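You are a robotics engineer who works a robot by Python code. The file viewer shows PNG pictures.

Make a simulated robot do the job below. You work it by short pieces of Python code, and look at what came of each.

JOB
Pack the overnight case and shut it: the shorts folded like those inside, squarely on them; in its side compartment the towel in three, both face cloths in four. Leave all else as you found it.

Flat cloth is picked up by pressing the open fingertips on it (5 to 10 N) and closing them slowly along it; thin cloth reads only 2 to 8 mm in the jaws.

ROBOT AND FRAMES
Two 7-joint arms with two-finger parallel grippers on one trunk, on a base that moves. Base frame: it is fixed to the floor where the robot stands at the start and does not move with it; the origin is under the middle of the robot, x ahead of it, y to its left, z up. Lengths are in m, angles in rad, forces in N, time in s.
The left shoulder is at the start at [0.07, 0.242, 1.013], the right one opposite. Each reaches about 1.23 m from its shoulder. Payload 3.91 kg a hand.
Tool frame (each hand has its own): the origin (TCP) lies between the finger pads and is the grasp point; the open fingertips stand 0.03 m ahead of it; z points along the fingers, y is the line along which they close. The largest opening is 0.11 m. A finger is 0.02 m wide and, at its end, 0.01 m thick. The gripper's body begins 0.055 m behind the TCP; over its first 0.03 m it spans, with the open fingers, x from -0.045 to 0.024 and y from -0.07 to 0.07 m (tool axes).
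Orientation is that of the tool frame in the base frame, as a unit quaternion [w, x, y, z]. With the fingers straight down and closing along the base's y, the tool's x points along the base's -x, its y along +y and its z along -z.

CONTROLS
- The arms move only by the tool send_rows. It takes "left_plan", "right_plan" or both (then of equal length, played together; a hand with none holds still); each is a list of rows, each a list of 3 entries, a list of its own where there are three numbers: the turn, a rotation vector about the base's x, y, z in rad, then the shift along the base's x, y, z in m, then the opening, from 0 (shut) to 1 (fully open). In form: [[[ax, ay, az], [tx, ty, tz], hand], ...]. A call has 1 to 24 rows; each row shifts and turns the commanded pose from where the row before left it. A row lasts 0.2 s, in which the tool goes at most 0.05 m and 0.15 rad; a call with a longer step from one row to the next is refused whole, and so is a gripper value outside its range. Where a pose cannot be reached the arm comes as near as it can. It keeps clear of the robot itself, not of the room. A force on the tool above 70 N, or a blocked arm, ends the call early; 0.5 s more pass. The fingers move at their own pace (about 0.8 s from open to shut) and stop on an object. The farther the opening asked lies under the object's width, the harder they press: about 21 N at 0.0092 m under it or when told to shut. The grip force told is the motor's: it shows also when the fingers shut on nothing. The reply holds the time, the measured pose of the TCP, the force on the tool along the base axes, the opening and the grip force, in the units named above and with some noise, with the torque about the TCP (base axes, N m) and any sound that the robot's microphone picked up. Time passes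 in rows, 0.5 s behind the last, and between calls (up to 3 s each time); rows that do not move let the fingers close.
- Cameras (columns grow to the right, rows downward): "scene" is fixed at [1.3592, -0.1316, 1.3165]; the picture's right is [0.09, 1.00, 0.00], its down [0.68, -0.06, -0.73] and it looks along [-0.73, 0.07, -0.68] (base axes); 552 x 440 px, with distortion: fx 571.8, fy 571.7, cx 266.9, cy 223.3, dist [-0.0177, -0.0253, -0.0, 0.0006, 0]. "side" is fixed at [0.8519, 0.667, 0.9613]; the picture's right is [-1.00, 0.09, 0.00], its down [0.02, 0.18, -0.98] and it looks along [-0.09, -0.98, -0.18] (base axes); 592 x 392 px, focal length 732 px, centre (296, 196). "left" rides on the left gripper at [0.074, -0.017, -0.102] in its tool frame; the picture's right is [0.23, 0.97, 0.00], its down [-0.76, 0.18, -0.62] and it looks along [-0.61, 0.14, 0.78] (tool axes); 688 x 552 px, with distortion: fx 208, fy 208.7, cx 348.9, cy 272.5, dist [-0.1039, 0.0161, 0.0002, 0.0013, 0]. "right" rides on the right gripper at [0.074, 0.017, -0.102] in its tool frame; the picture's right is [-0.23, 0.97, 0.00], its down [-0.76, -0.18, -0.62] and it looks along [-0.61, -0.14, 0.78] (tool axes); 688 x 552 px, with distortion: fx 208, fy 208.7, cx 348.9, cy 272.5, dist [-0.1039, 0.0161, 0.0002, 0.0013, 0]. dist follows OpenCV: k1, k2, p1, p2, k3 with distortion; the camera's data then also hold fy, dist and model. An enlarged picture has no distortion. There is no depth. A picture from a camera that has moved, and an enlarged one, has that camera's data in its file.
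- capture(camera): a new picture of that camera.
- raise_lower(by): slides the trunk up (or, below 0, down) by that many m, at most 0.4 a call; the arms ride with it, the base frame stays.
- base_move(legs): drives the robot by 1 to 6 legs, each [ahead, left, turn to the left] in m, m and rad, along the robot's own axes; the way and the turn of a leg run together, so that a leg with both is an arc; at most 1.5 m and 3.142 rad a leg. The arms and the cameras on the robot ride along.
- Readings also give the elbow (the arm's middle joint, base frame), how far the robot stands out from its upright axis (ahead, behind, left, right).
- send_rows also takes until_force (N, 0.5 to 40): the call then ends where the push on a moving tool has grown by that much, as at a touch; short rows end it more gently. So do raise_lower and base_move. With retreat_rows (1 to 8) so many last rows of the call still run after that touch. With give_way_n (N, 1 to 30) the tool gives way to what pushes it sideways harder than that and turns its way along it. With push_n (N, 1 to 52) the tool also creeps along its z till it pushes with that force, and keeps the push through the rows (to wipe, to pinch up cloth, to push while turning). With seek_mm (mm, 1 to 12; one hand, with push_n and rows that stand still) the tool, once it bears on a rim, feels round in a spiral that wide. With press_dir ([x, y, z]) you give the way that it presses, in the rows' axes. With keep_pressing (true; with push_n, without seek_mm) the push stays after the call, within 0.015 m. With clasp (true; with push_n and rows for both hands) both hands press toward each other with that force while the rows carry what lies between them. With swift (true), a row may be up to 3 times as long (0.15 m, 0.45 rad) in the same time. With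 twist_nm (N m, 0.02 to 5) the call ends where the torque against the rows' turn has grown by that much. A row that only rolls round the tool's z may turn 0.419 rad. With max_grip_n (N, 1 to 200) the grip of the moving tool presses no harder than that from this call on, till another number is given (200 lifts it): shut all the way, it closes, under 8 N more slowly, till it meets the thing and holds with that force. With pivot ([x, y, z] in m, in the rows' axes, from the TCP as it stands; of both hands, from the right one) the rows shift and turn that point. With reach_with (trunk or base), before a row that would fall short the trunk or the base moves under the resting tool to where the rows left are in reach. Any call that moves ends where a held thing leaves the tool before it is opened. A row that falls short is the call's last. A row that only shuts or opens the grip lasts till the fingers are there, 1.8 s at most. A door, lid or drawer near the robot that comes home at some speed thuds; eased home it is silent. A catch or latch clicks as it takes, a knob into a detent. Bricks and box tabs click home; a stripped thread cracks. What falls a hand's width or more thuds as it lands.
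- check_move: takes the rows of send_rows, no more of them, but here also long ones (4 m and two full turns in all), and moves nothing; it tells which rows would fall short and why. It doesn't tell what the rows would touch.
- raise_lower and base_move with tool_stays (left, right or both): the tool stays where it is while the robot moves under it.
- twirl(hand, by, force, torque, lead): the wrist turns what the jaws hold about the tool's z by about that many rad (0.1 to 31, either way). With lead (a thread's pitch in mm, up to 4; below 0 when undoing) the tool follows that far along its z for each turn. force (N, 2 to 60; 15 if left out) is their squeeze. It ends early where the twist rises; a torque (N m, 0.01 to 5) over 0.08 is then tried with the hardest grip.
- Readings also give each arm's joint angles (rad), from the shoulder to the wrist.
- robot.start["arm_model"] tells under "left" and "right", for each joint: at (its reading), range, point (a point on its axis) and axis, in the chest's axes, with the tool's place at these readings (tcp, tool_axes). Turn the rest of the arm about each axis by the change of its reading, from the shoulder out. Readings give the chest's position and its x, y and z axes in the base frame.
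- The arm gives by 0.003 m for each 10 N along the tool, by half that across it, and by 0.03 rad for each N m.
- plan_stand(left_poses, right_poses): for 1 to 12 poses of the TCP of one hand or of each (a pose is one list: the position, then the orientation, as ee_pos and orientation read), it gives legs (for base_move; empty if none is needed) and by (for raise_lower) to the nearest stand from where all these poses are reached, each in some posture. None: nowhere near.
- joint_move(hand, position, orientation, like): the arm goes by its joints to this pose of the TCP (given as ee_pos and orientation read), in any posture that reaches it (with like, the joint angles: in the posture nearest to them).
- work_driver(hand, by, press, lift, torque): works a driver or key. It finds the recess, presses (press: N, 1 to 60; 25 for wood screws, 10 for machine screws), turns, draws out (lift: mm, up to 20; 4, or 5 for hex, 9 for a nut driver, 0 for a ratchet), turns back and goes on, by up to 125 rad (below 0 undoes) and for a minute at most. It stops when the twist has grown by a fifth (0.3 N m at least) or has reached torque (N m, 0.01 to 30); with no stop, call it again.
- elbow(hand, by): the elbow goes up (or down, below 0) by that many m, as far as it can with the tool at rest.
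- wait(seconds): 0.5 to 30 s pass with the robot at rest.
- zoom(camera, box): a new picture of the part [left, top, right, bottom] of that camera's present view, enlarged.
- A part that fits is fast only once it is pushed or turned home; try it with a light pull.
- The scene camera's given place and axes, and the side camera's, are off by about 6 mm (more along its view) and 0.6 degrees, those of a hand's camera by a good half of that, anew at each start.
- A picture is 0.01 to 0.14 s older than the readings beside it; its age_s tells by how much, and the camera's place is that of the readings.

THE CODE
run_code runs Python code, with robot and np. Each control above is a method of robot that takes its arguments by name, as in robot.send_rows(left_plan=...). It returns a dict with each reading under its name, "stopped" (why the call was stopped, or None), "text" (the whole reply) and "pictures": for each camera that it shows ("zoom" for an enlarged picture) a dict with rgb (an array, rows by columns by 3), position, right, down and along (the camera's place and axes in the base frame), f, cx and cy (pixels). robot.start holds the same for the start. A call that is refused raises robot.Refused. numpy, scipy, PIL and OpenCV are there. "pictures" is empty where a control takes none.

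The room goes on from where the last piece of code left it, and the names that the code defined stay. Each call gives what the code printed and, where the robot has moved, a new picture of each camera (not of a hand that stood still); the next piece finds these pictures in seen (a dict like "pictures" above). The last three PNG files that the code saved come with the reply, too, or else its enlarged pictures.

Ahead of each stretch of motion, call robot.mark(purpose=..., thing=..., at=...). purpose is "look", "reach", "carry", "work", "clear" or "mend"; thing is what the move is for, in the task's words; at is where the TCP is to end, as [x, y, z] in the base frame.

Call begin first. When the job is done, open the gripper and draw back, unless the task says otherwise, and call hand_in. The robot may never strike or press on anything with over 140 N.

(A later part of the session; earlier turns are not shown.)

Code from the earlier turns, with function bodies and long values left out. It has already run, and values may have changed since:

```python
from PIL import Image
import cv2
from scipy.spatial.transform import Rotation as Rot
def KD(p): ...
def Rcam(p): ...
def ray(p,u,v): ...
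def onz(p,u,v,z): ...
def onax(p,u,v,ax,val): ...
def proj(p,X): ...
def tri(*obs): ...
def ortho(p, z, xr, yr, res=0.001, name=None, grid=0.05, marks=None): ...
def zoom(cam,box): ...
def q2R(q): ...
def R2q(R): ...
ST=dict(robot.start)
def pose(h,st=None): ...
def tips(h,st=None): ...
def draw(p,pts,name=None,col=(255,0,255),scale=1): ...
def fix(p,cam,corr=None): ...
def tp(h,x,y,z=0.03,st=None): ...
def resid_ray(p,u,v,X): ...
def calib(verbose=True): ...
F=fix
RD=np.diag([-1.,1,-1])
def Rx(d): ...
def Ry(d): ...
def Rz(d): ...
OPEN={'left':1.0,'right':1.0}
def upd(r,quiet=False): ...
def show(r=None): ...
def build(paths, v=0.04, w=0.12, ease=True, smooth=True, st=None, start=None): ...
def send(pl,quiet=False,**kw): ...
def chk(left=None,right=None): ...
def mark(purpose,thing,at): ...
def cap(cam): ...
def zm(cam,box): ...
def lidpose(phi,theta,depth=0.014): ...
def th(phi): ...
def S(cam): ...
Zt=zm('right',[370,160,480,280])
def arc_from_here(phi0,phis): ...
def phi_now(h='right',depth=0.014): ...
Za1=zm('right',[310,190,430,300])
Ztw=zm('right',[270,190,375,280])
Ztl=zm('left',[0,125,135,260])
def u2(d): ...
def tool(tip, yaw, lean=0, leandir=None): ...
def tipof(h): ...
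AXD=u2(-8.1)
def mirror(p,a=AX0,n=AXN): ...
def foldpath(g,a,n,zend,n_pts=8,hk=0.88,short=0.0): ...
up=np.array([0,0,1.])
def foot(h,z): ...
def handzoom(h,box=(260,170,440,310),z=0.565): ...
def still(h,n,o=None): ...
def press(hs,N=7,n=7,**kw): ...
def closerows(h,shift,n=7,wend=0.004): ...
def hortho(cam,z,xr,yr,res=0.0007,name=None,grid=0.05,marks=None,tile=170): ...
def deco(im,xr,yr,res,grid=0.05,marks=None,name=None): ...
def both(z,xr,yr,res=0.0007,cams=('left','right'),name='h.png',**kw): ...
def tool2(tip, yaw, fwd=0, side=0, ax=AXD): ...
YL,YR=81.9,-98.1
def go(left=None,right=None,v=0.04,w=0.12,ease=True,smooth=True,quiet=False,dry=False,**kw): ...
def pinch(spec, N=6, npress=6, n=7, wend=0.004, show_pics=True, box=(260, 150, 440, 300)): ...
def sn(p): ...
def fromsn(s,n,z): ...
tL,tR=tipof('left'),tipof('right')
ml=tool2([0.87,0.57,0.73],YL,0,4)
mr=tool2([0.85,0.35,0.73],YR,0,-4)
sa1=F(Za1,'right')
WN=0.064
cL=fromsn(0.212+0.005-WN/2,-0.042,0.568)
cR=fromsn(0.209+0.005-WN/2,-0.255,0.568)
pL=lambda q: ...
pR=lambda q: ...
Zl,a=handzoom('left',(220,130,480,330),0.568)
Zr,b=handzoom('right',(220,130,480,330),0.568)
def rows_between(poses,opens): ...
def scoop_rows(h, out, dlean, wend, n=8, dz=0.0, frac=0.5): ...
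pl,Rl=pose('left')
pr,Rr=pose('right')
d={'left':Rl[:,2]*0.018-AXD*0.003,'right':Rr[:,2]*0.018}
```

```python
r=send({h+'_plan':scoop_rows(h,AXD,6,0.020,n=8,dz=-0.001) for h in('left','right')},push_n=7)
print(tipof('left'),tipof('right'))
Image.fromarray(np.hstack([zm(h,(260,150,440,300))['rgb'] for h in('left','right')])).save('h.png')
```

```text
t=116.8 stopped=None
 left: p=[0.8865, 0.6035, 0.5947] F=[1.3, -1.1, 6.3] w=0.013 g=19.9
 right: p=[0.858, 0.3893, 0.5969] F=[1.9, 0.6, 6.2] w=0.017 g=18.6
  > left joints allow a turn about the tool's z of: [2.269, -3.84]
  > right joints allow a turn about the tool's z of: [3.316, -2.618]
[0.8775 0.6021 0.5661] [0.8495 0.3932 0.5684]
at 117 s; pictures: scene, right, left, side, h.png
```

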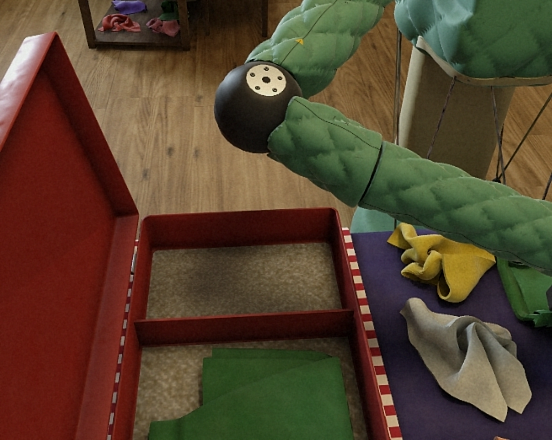

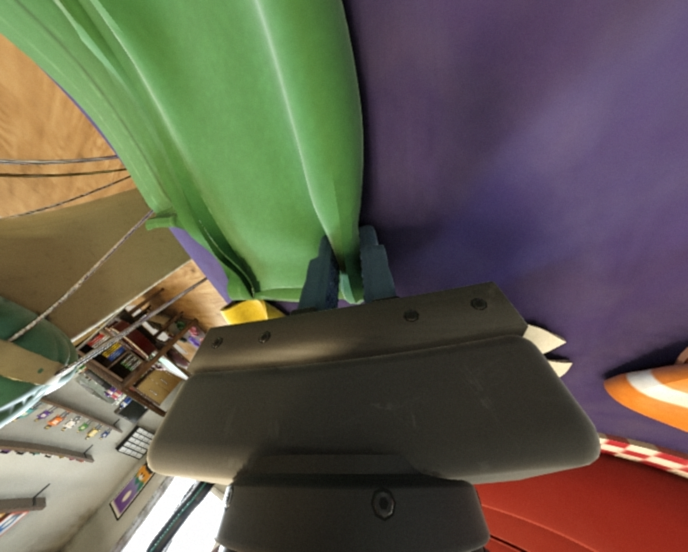

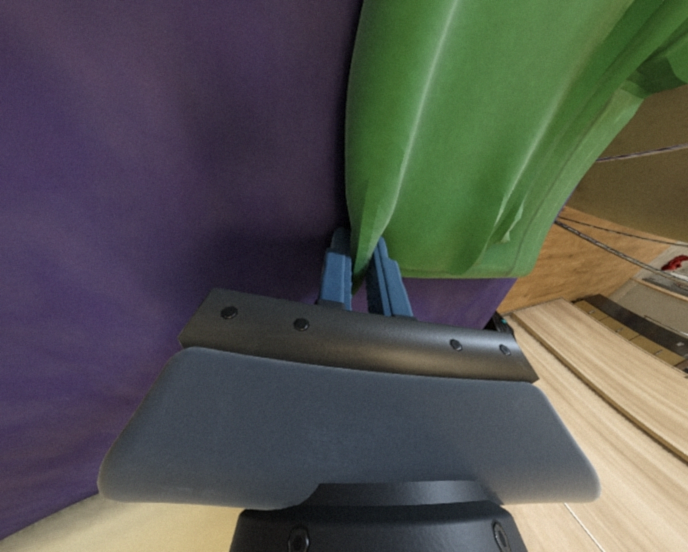

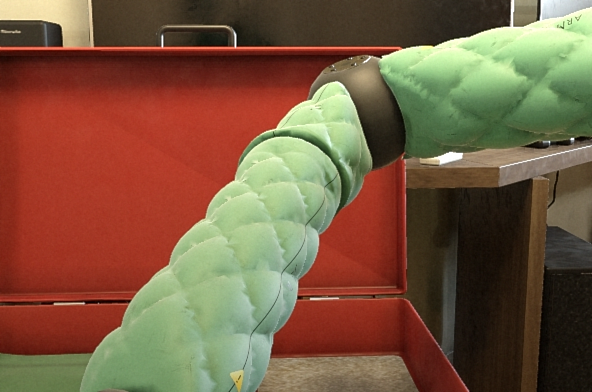

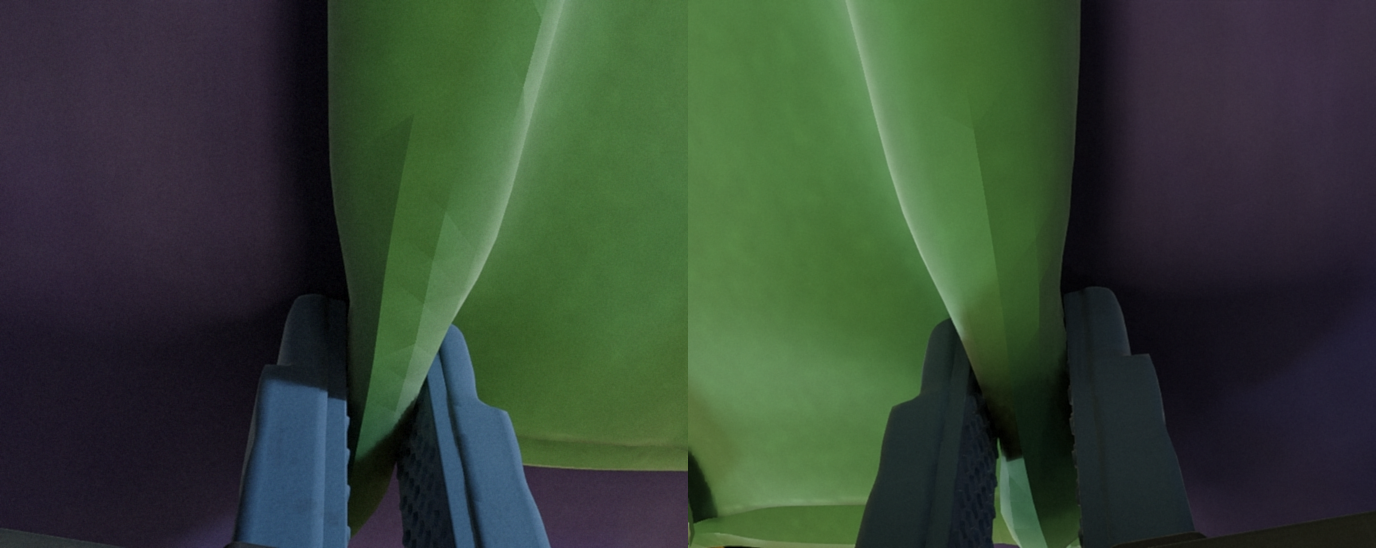

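```python
gL,gR=tipof('left'),tipof('right')
mark('carry','folded shorts',[1.13,-0.03,0.645])
r=go(left=[(pose('left')[0]+up*0.01,None,0),(*tool2(gL+up*0.10-AXD*0.035,YL,10,5),0)],right=[(pose('right')[0]+up*0.01,None,0),(*tool2(gR+up*0.10-AXD*0.035,YR,10,-5),0)],v=[.006,.02])
Image.fromarray(np.hstack([zm(h,(200,60,500,300))['rgb'] for h in('left','right')])).save('h.png')
zm('scene',(470,200,552,350));
```

```text
t=118.9 stopped=None
 left: p=[0.8484, 0.6093, 0.6933] F=[0.5, -0.6, -0.7] w=0.0125 g=18.8
 right: p=[0.819, 0.3951, 0.6961] F=[-0.1, 1.2, -0.9] w=0.0157 g=15.8
  > left joints allow a turn about the tool's z of: [2.443, -3.665]
  > right joints allow a turn about the tool's z of: [2.967, -2.793]
at 119 s; pictures: scene, right, left, side, h.png
```

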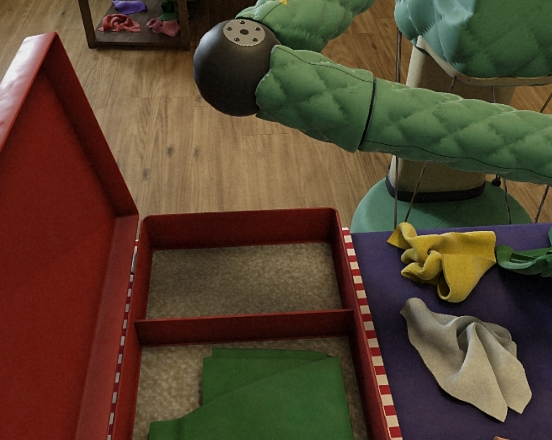

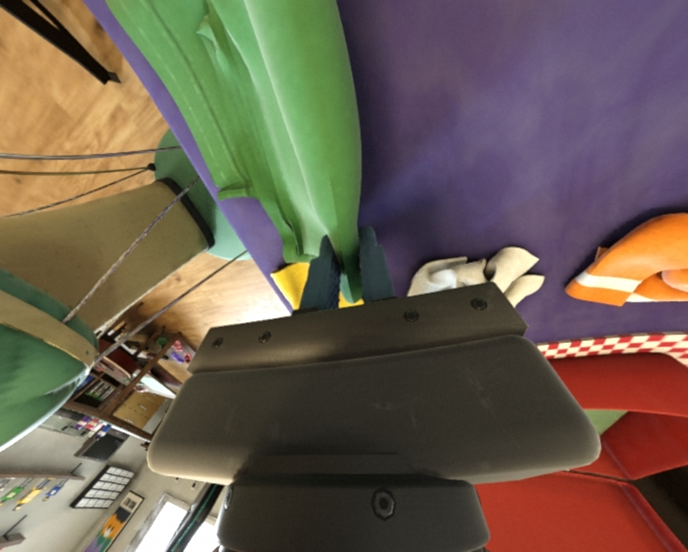

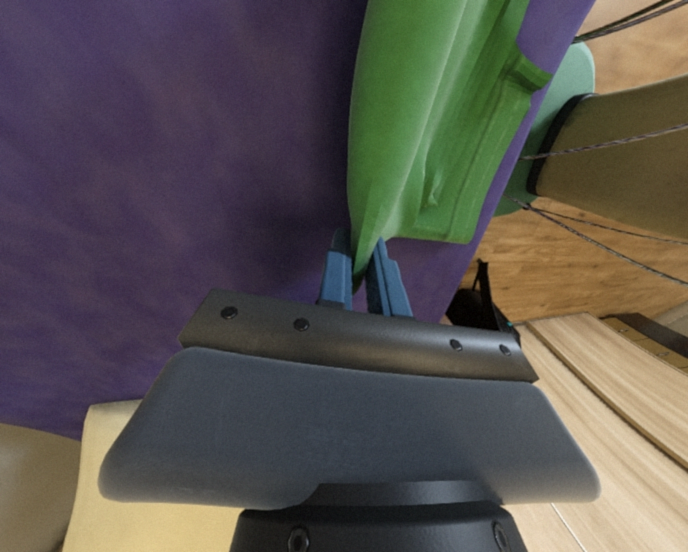

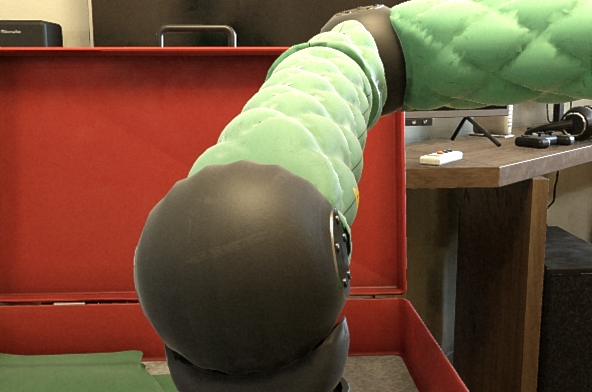

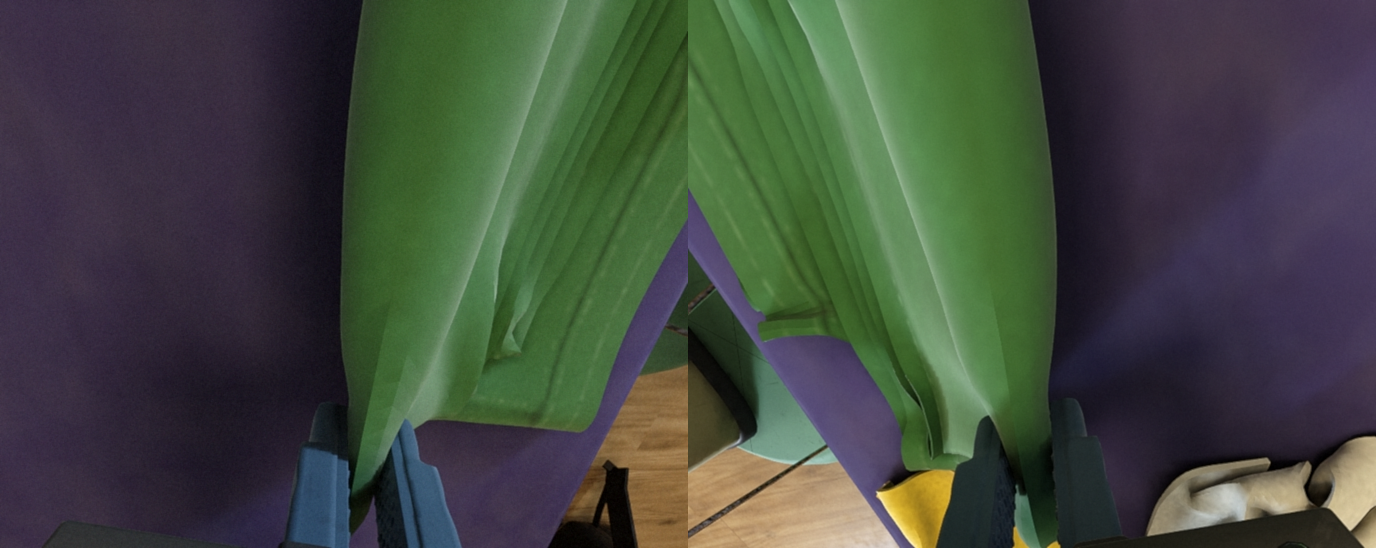

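```python
gL,gR=tipof('left'),tipof('right')
r=go(left=[(*tool2(gL+up*0.12-AXD*0.03,YL,5,5),0),(*tool2(gL+up*0.245-AXD*0.0,YL,0,5),0)],right=[(*tool2(gR+up*0.12-AXD*0.03,YR,5,-5),0),(*tool2(gR+up*0.243-AXD*0.0,YR,0,-5),0)],v=.03)
print(ST['right_elbow'])
if min(ST['left_width'],ST['right_width'])>0.009:
    r=upd(robot.base_move(legs=[[0.042,-0.062,-0.878]]))
    print(ST['robot x, y, heading'],ST['left_elbow'],ST['right_elbow'],ST['chest position'])
```

```text
t=121.9 stopped=None
 left: p=[0.8431, 0.6105, 0.9386] F=[-0.2, -0.9, -1.3] w=0.0123 g=17.1
 right: p=[0.8136, 0.3949, 0.9395] F=[0.2, 1.1, -0.9] w=0.0155 g=15.6
  > left joints allow a turn about the tool's z of: [2.618, -3.665]
  > right joints allow a turn about the tool's z of: [3.142, -2.967]
[0.686, -0.107, 1.097]
t=124.8 stopped=None
 left: p=[0.721, 0.0231, 0.9388] F=[-0.6, -0.5, -1.1] w=0.0115 g=16.5
 right: p=[0.5377, -0.0932, 0.94] F=[1.1, 0.5, -1.0] w=0.0118 g=21.1
[0.2318, 0.4231, -0.874] [0.951, 0.475, 1.241] [0.073, -0.32, 1.098] [0.2376, 0.4178, 1.0121]
at 125 s; pictures: scene, right, left, side
```

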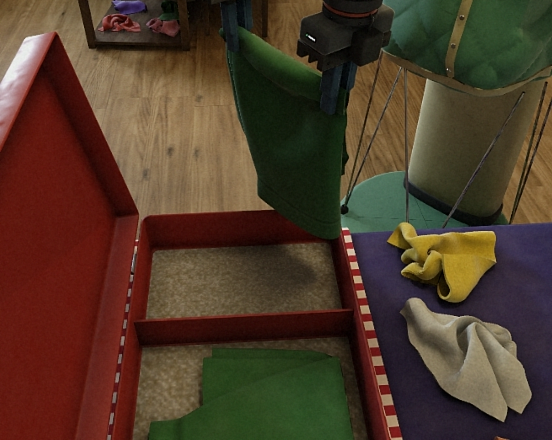

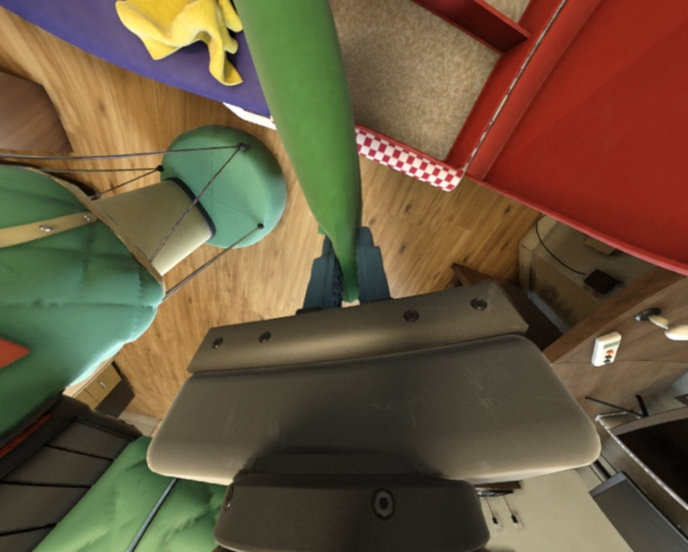

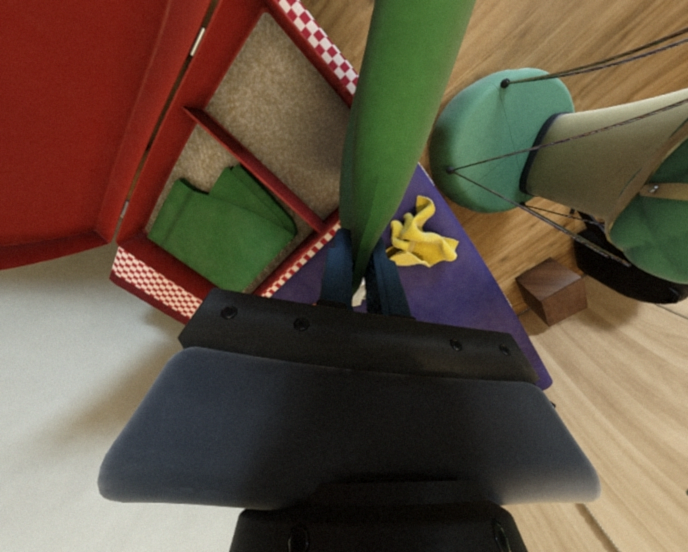

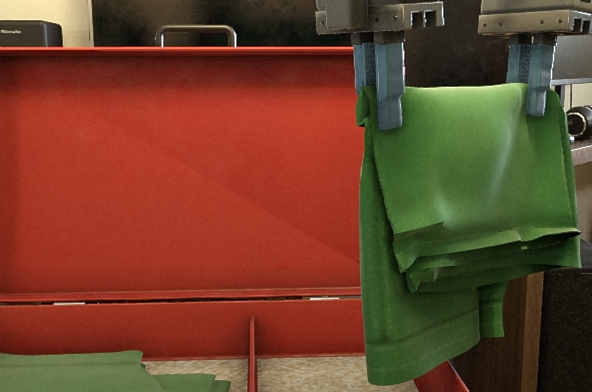

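```python
Zq1=zm('side',(340,60,592,392)); Zq2=zm('scene',(205,10,375,250))
Image.fromarray(np.hstack([cv2.resize(Zq1['rgb'],None,fx=2,fy=2,interpolation=cv2.INTER_CUBIC),cv2.resize(Zq2['rgb'],(int(552*784/Zq2['rgb'].shape[0]),784),interpolation=cv2.INTER_CUBIC)])).save('h.png')
Zq3=zm('side',(340,70,450,170)); Zq4=zm('scene',(290,50,370,150))
Image.fromarray(Zq3['rgb']).save('h2.png');Image.fromarray(Zq4['rgb']).save('h3.png')
sdn,scn=cap('side'),cap('scene')
print(tipof('left'),tipof('right'))
print('waist seam corner',tri((sdn,368,383),(scn,340,239)),'waist outer',tri((sdn,502,336),(scn,258,195)))
```

```text
[0.7188 0.0217 0.9089] [ 0.5398 -0.0919  0.9101]
waist seam corner (array([0.7323, 0.048 , 0.676 ]), [0.001, 0.001]) waist outer (array([ 0.5701, -0.0706,  0.6584]), [0.0155, 0.0155])
at 128 s; pictures: h2.png, h3.png
```

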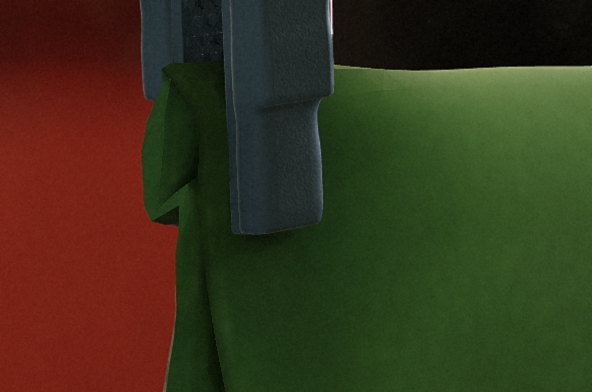

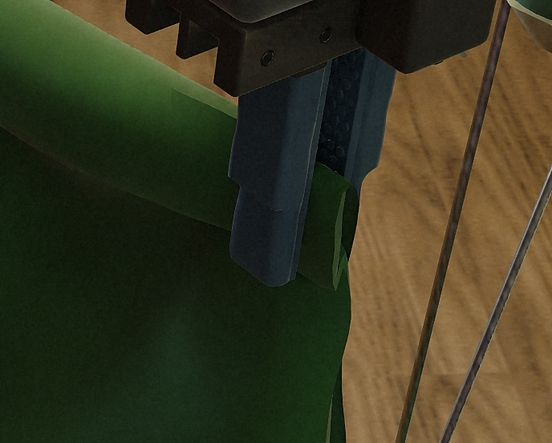

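```python
CY=-2.0; CX=u2(CY); CN=u2(CY+90)
SEP=np.linalg.norm((tipof('left')-tipof('right'))[:2]); print(SEP)
def pair(mid,yaw,lean,z):
    # both hands on the packet's top edge; lean toward the left of the hand line
    d=u2(yaw); m=np.array([mid[0],mid[1],z]); n=u2(yaw+90)
    Rl=Rot.from_rotvec(-d*np.radians(lean)).as_matrix()
    RL=Rl@Rot.from_rotvec(n*np.radians(5)).as_matrix()@Rz(yaw)@RD
    RR=Rl@Rot.from_rotvec(-n*np.radians(5)).as_matrix()@Rz(yaw-180)@RD
    a=m+d*SEP/2; b=m-d*SEP/2
    return (a-RL[:,2]*.03,RL,0),(b-RR[:,2]*.03,RR,0)
def casemid(y): return (1.025+(y+0.1)*0.035,y)
W=[pair((0.80,-0.07),16,0,0.915),pair((0.96,-0.14),2,3,0.915),pair(casemid(-0.20),CY,6,0.905)]
lay=[(-0.25,0.84,8),(-0.215,0.815,10),(-0.17,0.775,13),(-0.12,0.725,18),(-0.07,0.672,24),(-0.025,0.622,30)]
W2=[pair(casemid(y),CY,l,z) for y,z,l in lay]
go(left=[w[0] for w in W+W2],right=[w[1] for w in W+W2],v=.03,dry=True)
r=go(left=[w[0] for w in W],right=[w[1] for w in W],v=.03)
print(ST['left_elbow'],ST['right_elbow'])
```

```text
0.2120165964171564
rows 31 CHECK: every row is in reach
t=132.0 stopped=None
 left: p=[1.131, -0.2011, 0.9337] F=[-1.5, -0.3, -1.2] w=0.011 g=16.1
 right: p=[0.9124, -0.1945, 0.9338] F=[2.2, -0.1, -1.4] w=0.011 g=20.8
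  > left joints allow a turn about the tool's z of: [1.047, -5.061]
  > right joints allow a turn about the tool's z of: [2.793, -3.142]
[0.932, 0.284, 1.13] [0.389, -0.227, 1.114]
at 132 s; pictures: scene, right, left, side
```

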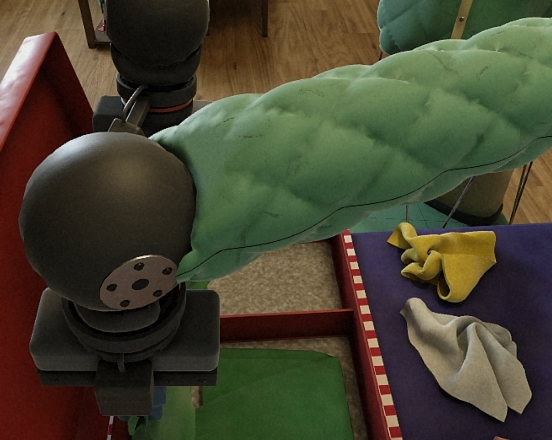

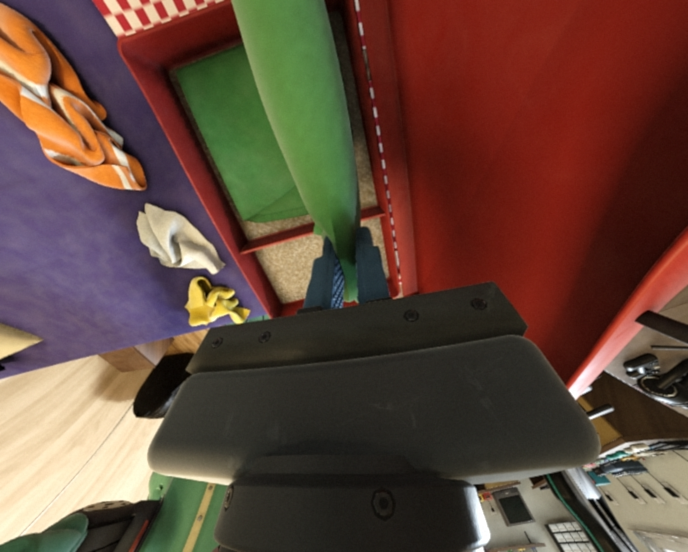

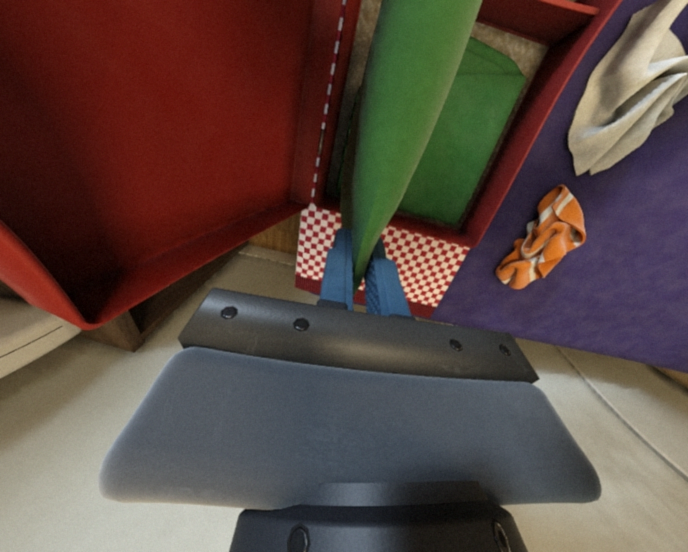

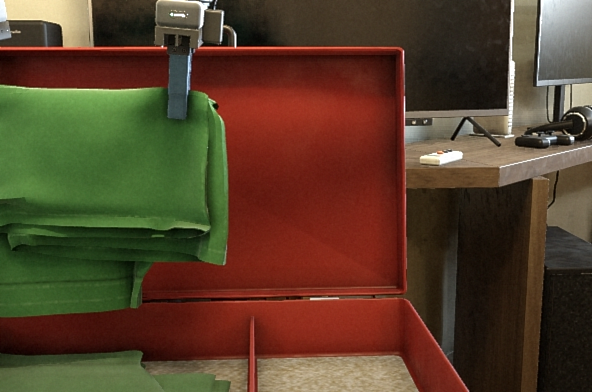

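```python
sdn=cap('side'); 
for n,(u,v),y in [('outer edge',(228,200),-0.19),('hem outer corner',(225,264),-0.19),('waist outer',(140,307),-0.2),('waist mid',(0,317),-0.2),('apex',(100,89),-0.2),('hem low',(100,262),-0.19)]:
    print(n,onax(sdn,u,v,1,y))
lf5,rt5=cap('left'),cap('right')
Image.fromarray(np.hstack([zm('left',(280,130,480,280))['rgb'],zm('right',(220,150,420,300))['rgb']])).save('h.png')
both(0.60,(0.8,1.25),(-0.33,0.1),res=0.0007,name='h2.png')
Zq=zm('side',(0,70,260,330)); Image.fromarray(Zq['rgb']).save('h3.png')
```

```text
outer edge [ 0.8578 -0.19    0.805 ]
hem outer corner [ 0.8628 -0.19    0.7264]
waist outer [ 0.9672 -0.2     0.6719]
waist mid [ 1.1336 -0.2     0.6644]
apex [ 1.0026 -0.2     0.9357]
hem low [ 1.0105 -0.19    0.7325]
at 133 s; pictures: h.png, h2.png, h3.png
```

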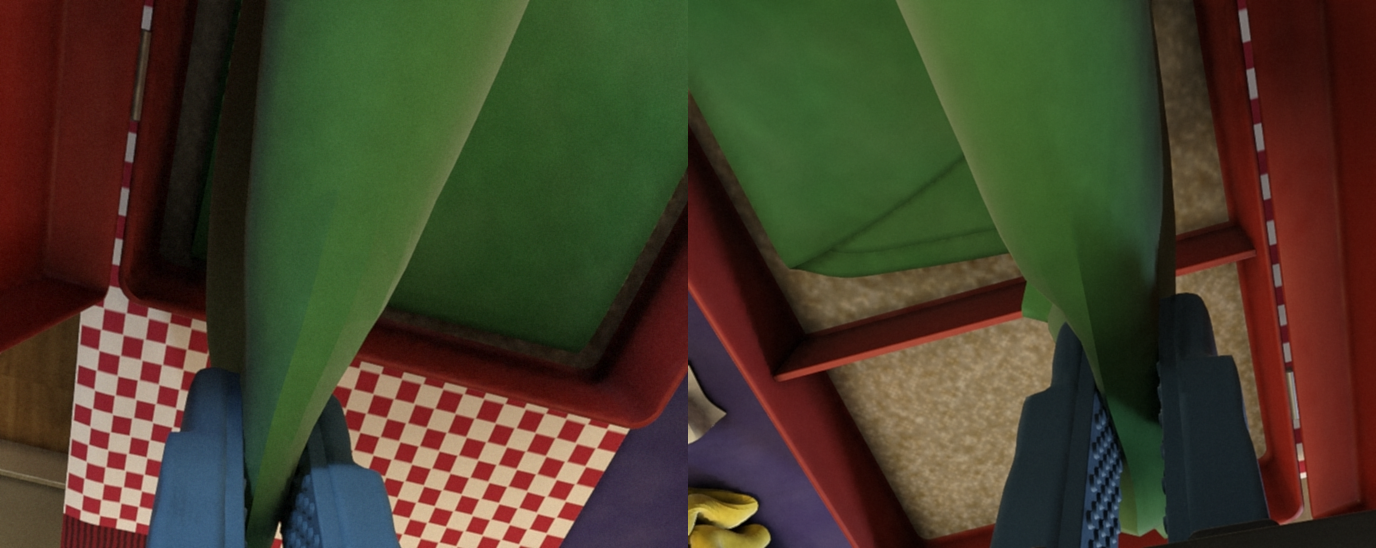

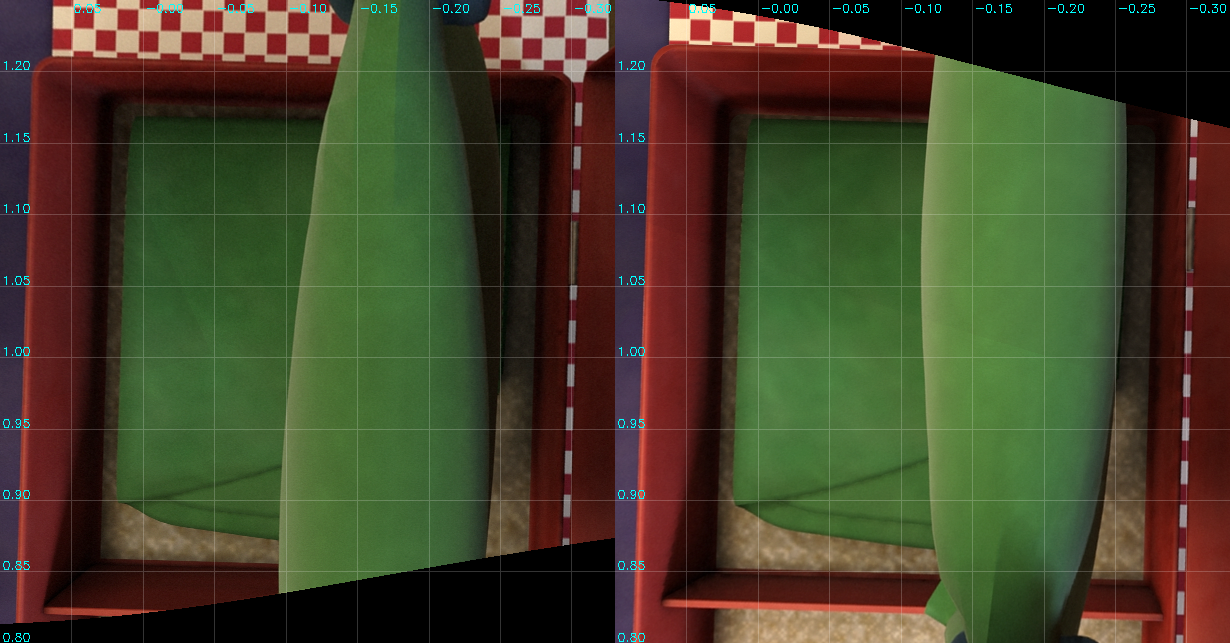

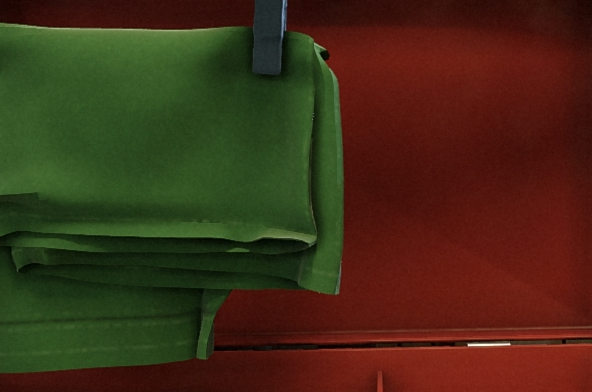

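```python
def casemid(y): return (1.027+(y+0.1)*0.035,y)
lay=[(-0.243,0.868,7),(-0.247,0.838,8),(-0.215,0.815,10),(-0.17,0.777,13),(-0.12,0.728,18),(-0.07,0.676,24),(-0.022,0.624,30)]
W2=[pair(casemid(y),CY,l,z) for y,z,l in lay]
mark('carry','folded shorts',W2[-1][0][0])
r=go(left=[w[0] for w in W2],right=[w[1] for w in W2],v=[.02,.015,.02,.025,.025,.025,.02])
print(ST['left_elbow'],ST['right_elbow'])
both(0.61,(0.8,1.25),(-0.33,0.1),res=0.0007,name='h2.png')
```

```text
t=137.9 stopped=None
 left: p=[1.1374, -0.0111, 0.6514] F=[-0.1, -0.1, 0.3] w=0.0109 g=15.2
 right: p=[0.9215, -0.0032, 0.6504] F=[-0.1, -0.8, 0.6] w=0.011 g=20.8
  > left joints allow a turn about the tool's z of: [0.873, -5.411]
  > right joints allow a turn about the tool's z of: [2.793, -3.665]
[1.004, 0.537, 0.993] [0.5, -0.141, 1.011]
at 139 s; pictures: scene, right, left, side, h2.png
```

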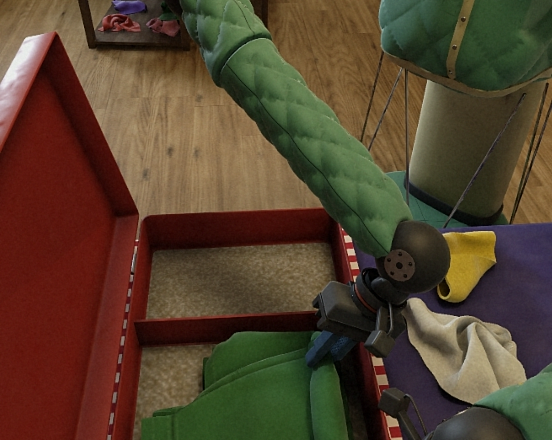

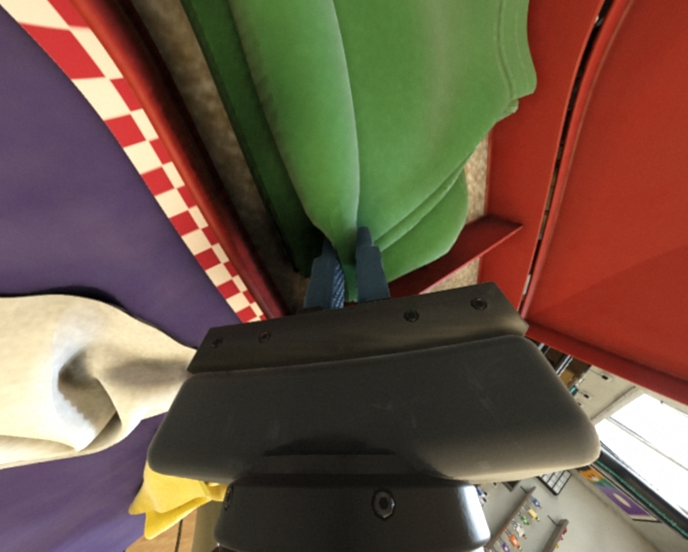

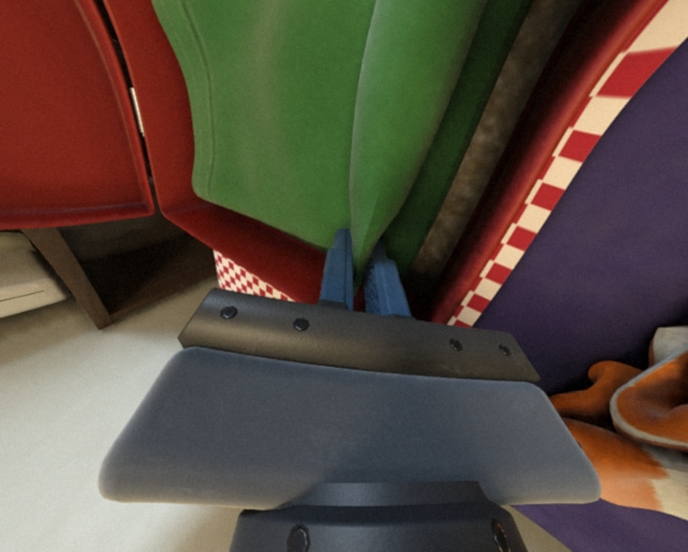

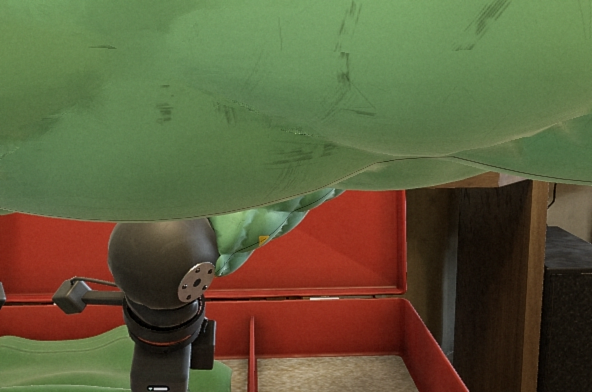

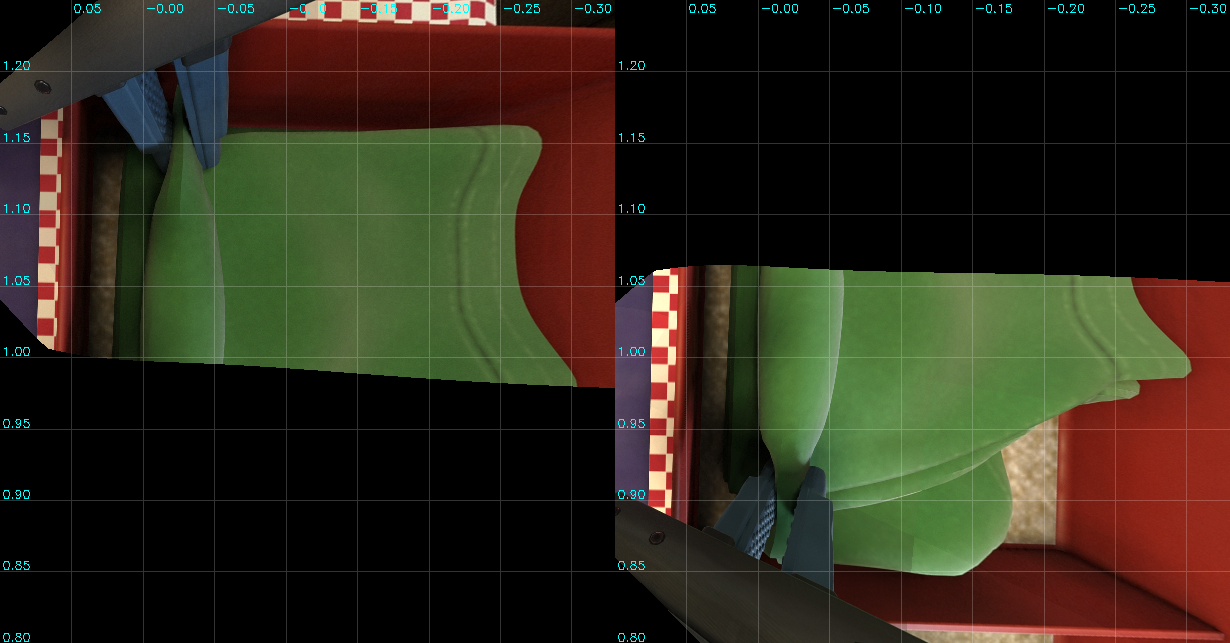

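```python
pl,Rl=pose('left'); pr,Rr=pose('right')
ml=tool([1.16,0.17,0.80],-2); mr=tool([0.93,0.02,0.82],-170)
mark('clear','folded shorts',ml[0])
r=go(left=[(pl+up*0.004,Rl,.25),(pl-Rl[:,2]*0.05+up*0.012,Rl,.27),(*tool([1.145,0.07,0.75],-2,14,88),.6),(*ml,.9)],
     right=[(pr+up*0.004,Rr,.25),(pr-Rr[:,2]*0.05+up*0.012,Rr,.27),(*tool([0.925,0.025,0.76],-178,12,88),.6),(*mr,.9)],v=[.002,.018,.035,.04])
both(0.61,(0.8,1.25),(-0.33,0.1),res=0.0007,name='h2.png')
```

```text
t=141.8 stopped=None
 left: p=[1.1604, 0.1702, 0.8296] F=[0.4, 0.0, 0.0] w=0.099 g=0.0
 right: p=[0.9298, 0.0199, 0.8492] F=[0.2, -0.2, -0.1] w=0.0987 g=0.0
  > left joints allow a turn about the tool's z of: [1.047, -4.887]
  > right joints allow a turn about the tool's z of: [2.618, -3.316]
at 142 s; pictures: scene, right, left, side, h2.png
```

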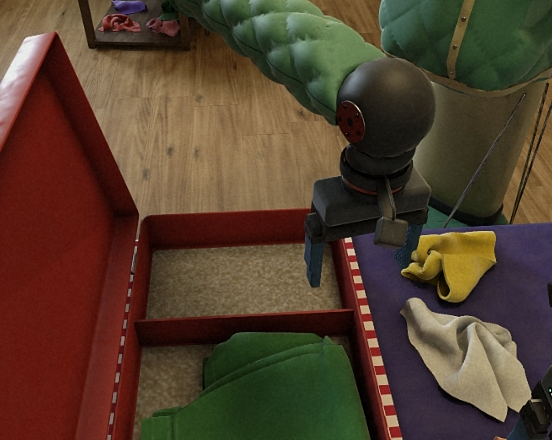

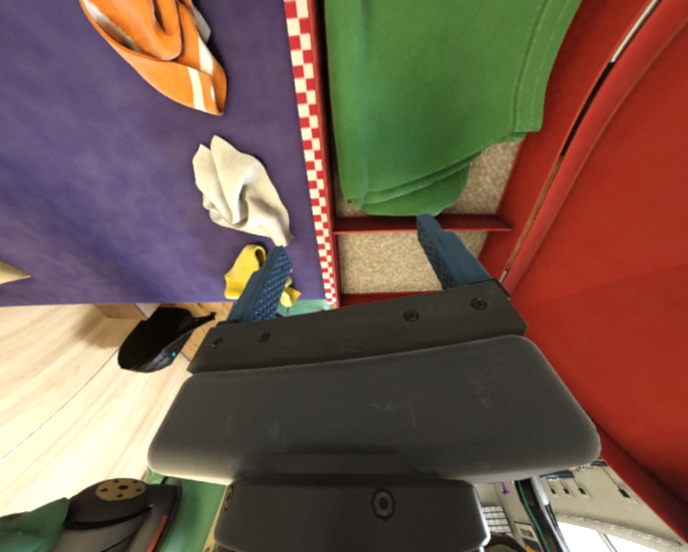

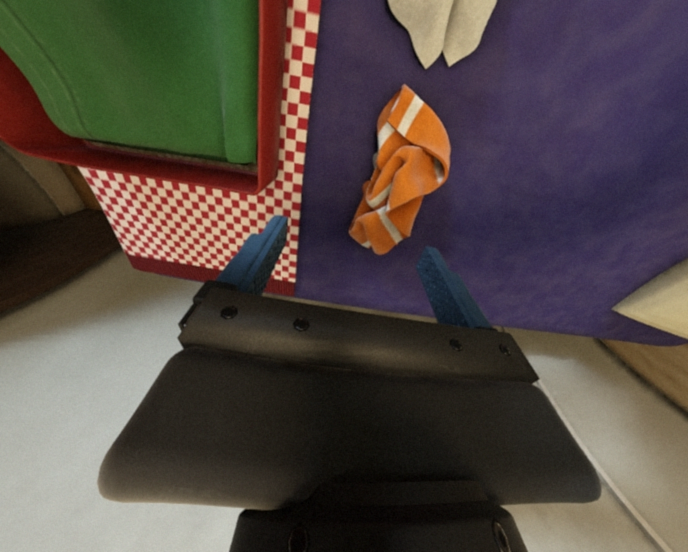

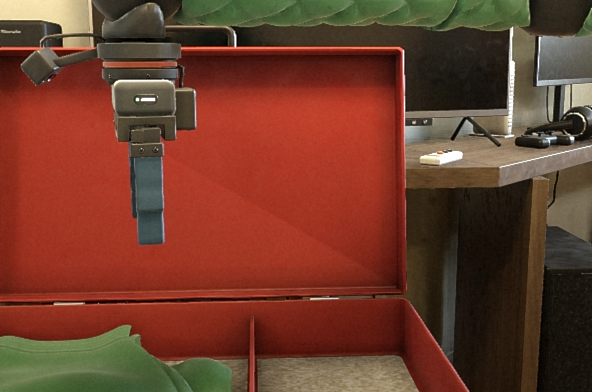

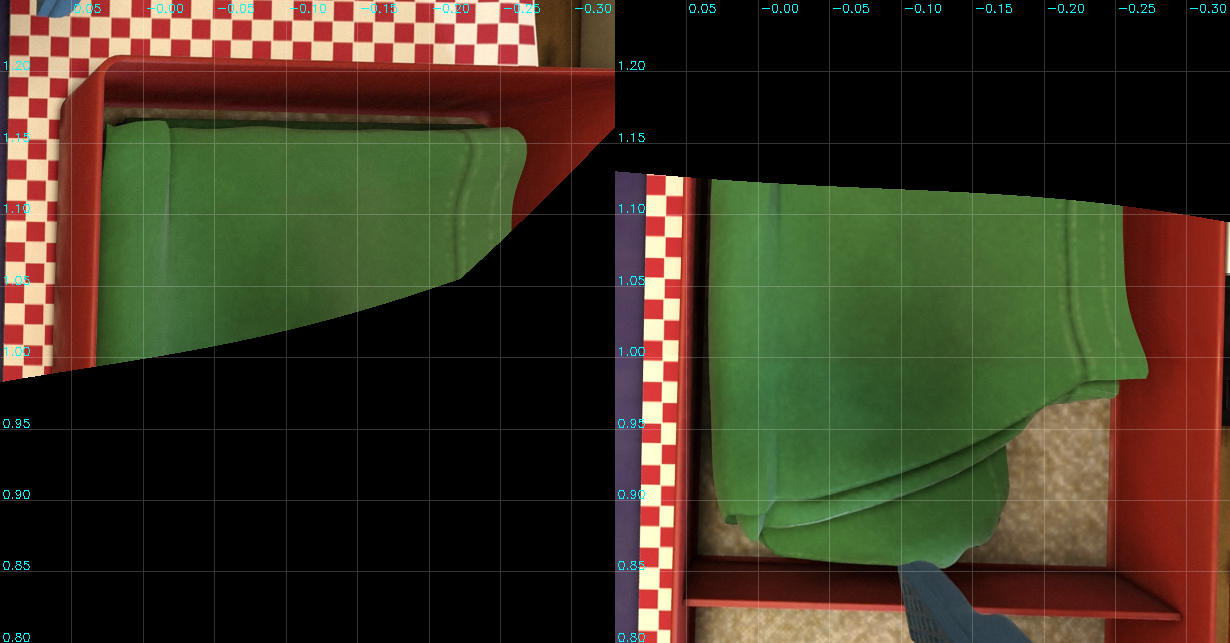

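```python
Za=zm('scene',(135,315,375,440)); Zb=zm('side',(0,300,260,392))
Image.fromarray(np.hstack([Za['rgb'][:392],Zb['rgb']])).save('h3.png')
T1=zm('left',(335,75,465,175)); T2=zm('left',(335,160,465,262)); T3=zm('right',(70,0,240,130))
Image.fromarray(np.vstack([T1['rgb'],T2['rgb']])).save('h.png'); Image.fromarray(T3['rgb']).save('h2.png')
```

```text
at 142 s; pictures: h3.png, h.png, h2.png
```

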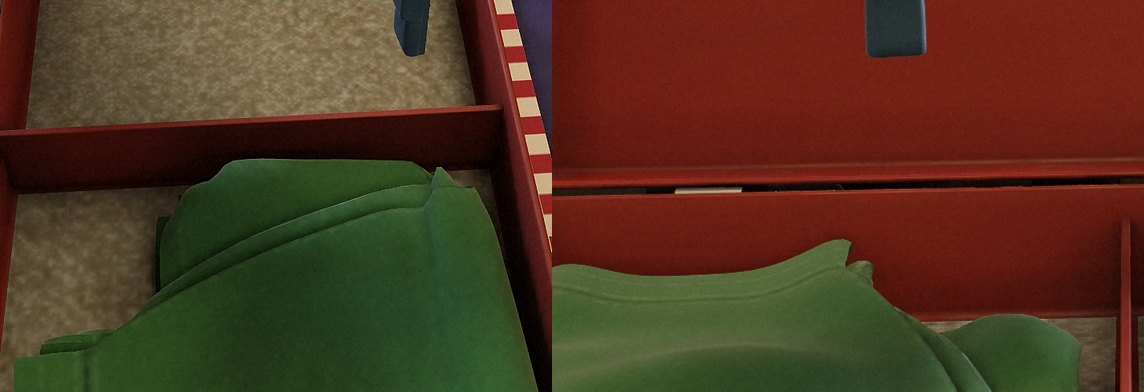

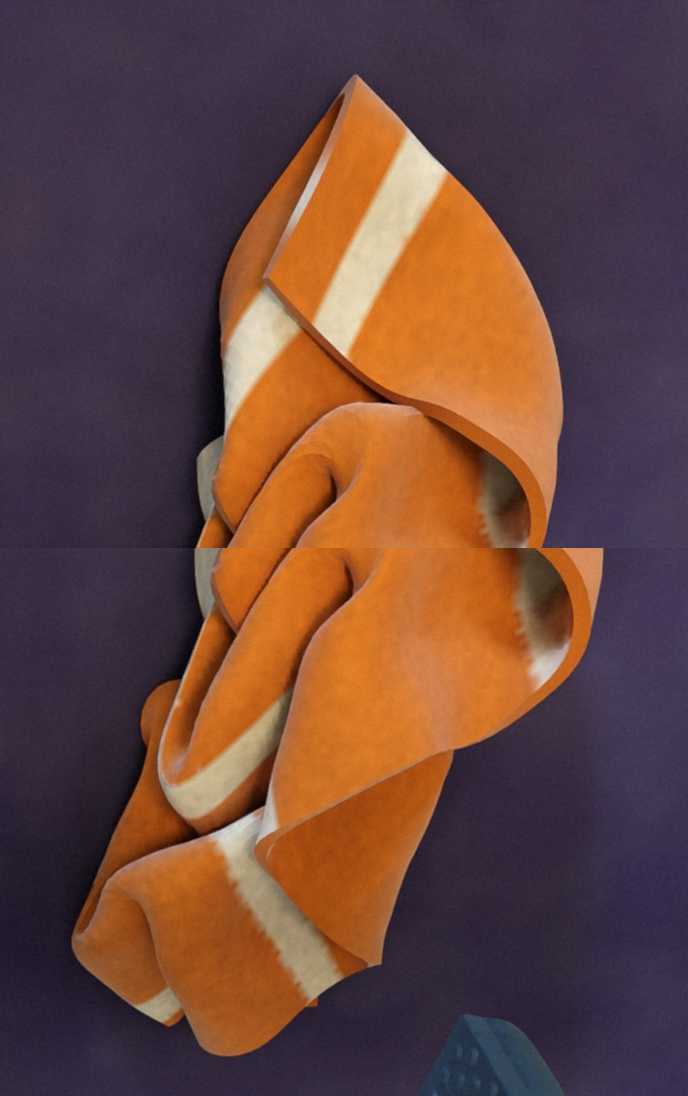

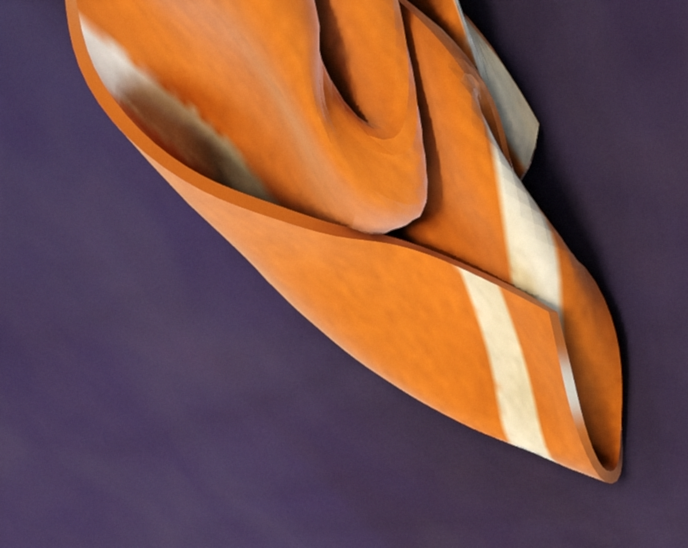

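```python
tw_,tl_,zt_=F(Ztw,'right'),F(Ztl,'left'),F(Zt,'right')
print('C1',tri((T1,266,277),(T3,556,312),(tw_,220,195),(tl_,51,155),(zt_,257,234)))
print('apex short edge',tri((T1,356,76),(T3,615,482),(tw_,235,75),(zt_,256,142)))
print('stripe a',tri((T1,316,321),(T3,500,285),(tw_,259,205),(zt_,279,240)))
print('stripe b',tri((T1,347,357),(T3,456,266),(tw_,287,211),(zt_,297,243)))
print('long edge loop',tri((T1,556,470),(T3,75,45),(tw_,418,285),(zt_,412,275)))
print('lower stripe end',tri((T1,226,430),(T3,485,120)))
print('white tab',tri((T1,197,455),(T3,538,120),(zt_,223,296)))
hortho('left',0.597,(0.98,1.34),(0.12,0.36),res=0.0004,name='h.png',grid=0.02);
```

```text
C1 (array([1.0802, 0.2023, 0.5931]), [0.0033, 0.0057, 0.0045, 0.0018, 0.0046])
apex short edge (array([1.0329, 0.2209, 0.5648]), [0.0066, 0.0077, 0.0071, 0.008])
stripe a (array([1.0888, 0.2195, 0.5918]), [0.0033, 0.0056, 0.0049, 0.0044])
stripe b (array([1.095 , 0.2321, 0.5924]), [0.0033, 0.0059, 0.0048, 0.0047])
long edge loop (array([1.1232, 0.2889, 0.6359]), [0.0169, 0.0074, 0.011, 0.0054])
lower stripe end (array([1.1197, 0.1977, 0.5923]), [0.0015, 0.0015])
white tab (array([1.1298, 0.1943, 0.5635]), [0.0006, 0.0018, 0.0014])
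at 142 s; pictures: h.png
```

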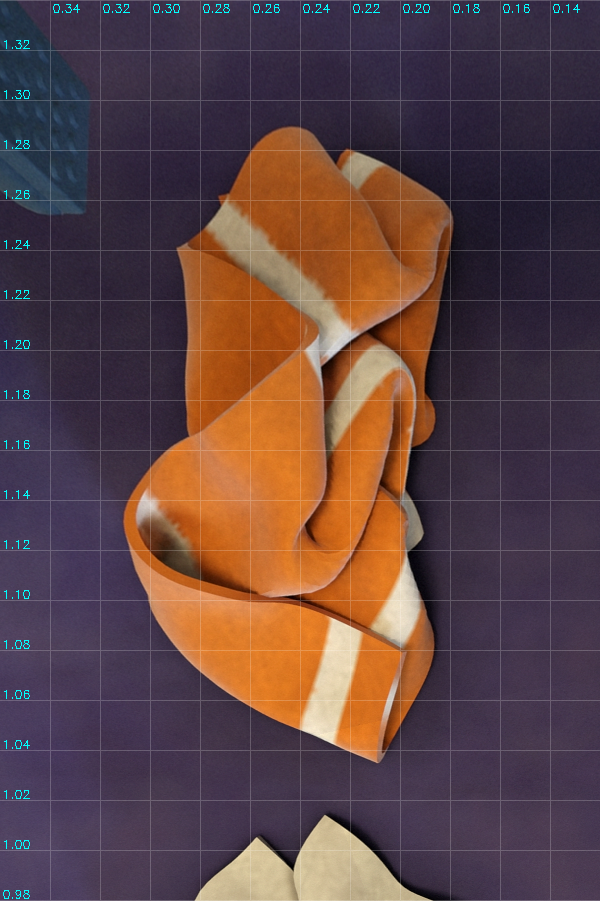

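```python
for n,a,b in [('C1',(266,277),(556,312)),('apex',(356,76),(615,482)),('sa',(316,321),(500,285)),('sb',(347,357),(456,266)),('sa2',(405,128),(550,457)),('sb2',(447,170),(505,440))]:
    print(n,tri((T1,*a),(T3,*b)))
WT=0.042; yT=-13; nT=u2(yT+90)
eT=np.array([1.066,0.2005,0.595]); cT=eT+nT*(WT/2-0.004)
mark('reach','towel',tool(cT,yT)[0])
r=go(left=[(*tool(cT+[0.02,-0.01,0.09],yT),WT/.11),(*tool(cT+up*0.028,yT),WT/.11)],right=[(*tool([0.86,-0.01,0.83],-140),.7),(*tool([0.80,-0.03,0.84],-120),.6)],v=[.04,.025],w=0.135)
Zl,a=handzoom('left',(240,130,460,310),0.59); Image.fromarray(a).save('h.png')
```

```text
C1 (array([1.0788, 0.2004, 0.5854]), [0.0003, 0.0003])
apex (array([1.0299, 0.2154, 0.5602]), [0.0003, 0.0003])
sa (array([1.0866, 0.2186, 0.5842]), [0.0003, 0.0003])
sb (array([1.0928, 0.2315, 0.5844]), [0.0005, 0.0005])
sa2 (array([1.0393, 0.2302, 0.5772]), [0.0004, 0.0004])
sb2 (array([1.0456, 0.2451, 0.5791]), [0.0005, 0.0005])
t=144.2 stopped=None
 left: p=[1.069, 0.2171, 0.6527] F=[0.1, 0.1, 0.2] w=0.0422 g=0.0
 right: p=[0.8001, -0.0302, 0.8708] F=[0.3, 0.0, 0.1] w=0.065 g=0.1
  > left joints allow a turn about the tool's z of: [1.047, -4.887]
  > right joints allow a turn about the tool's z of: [3.491, -2.443]
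at 144 s; pictures: scene, right, left, side, h.png
```

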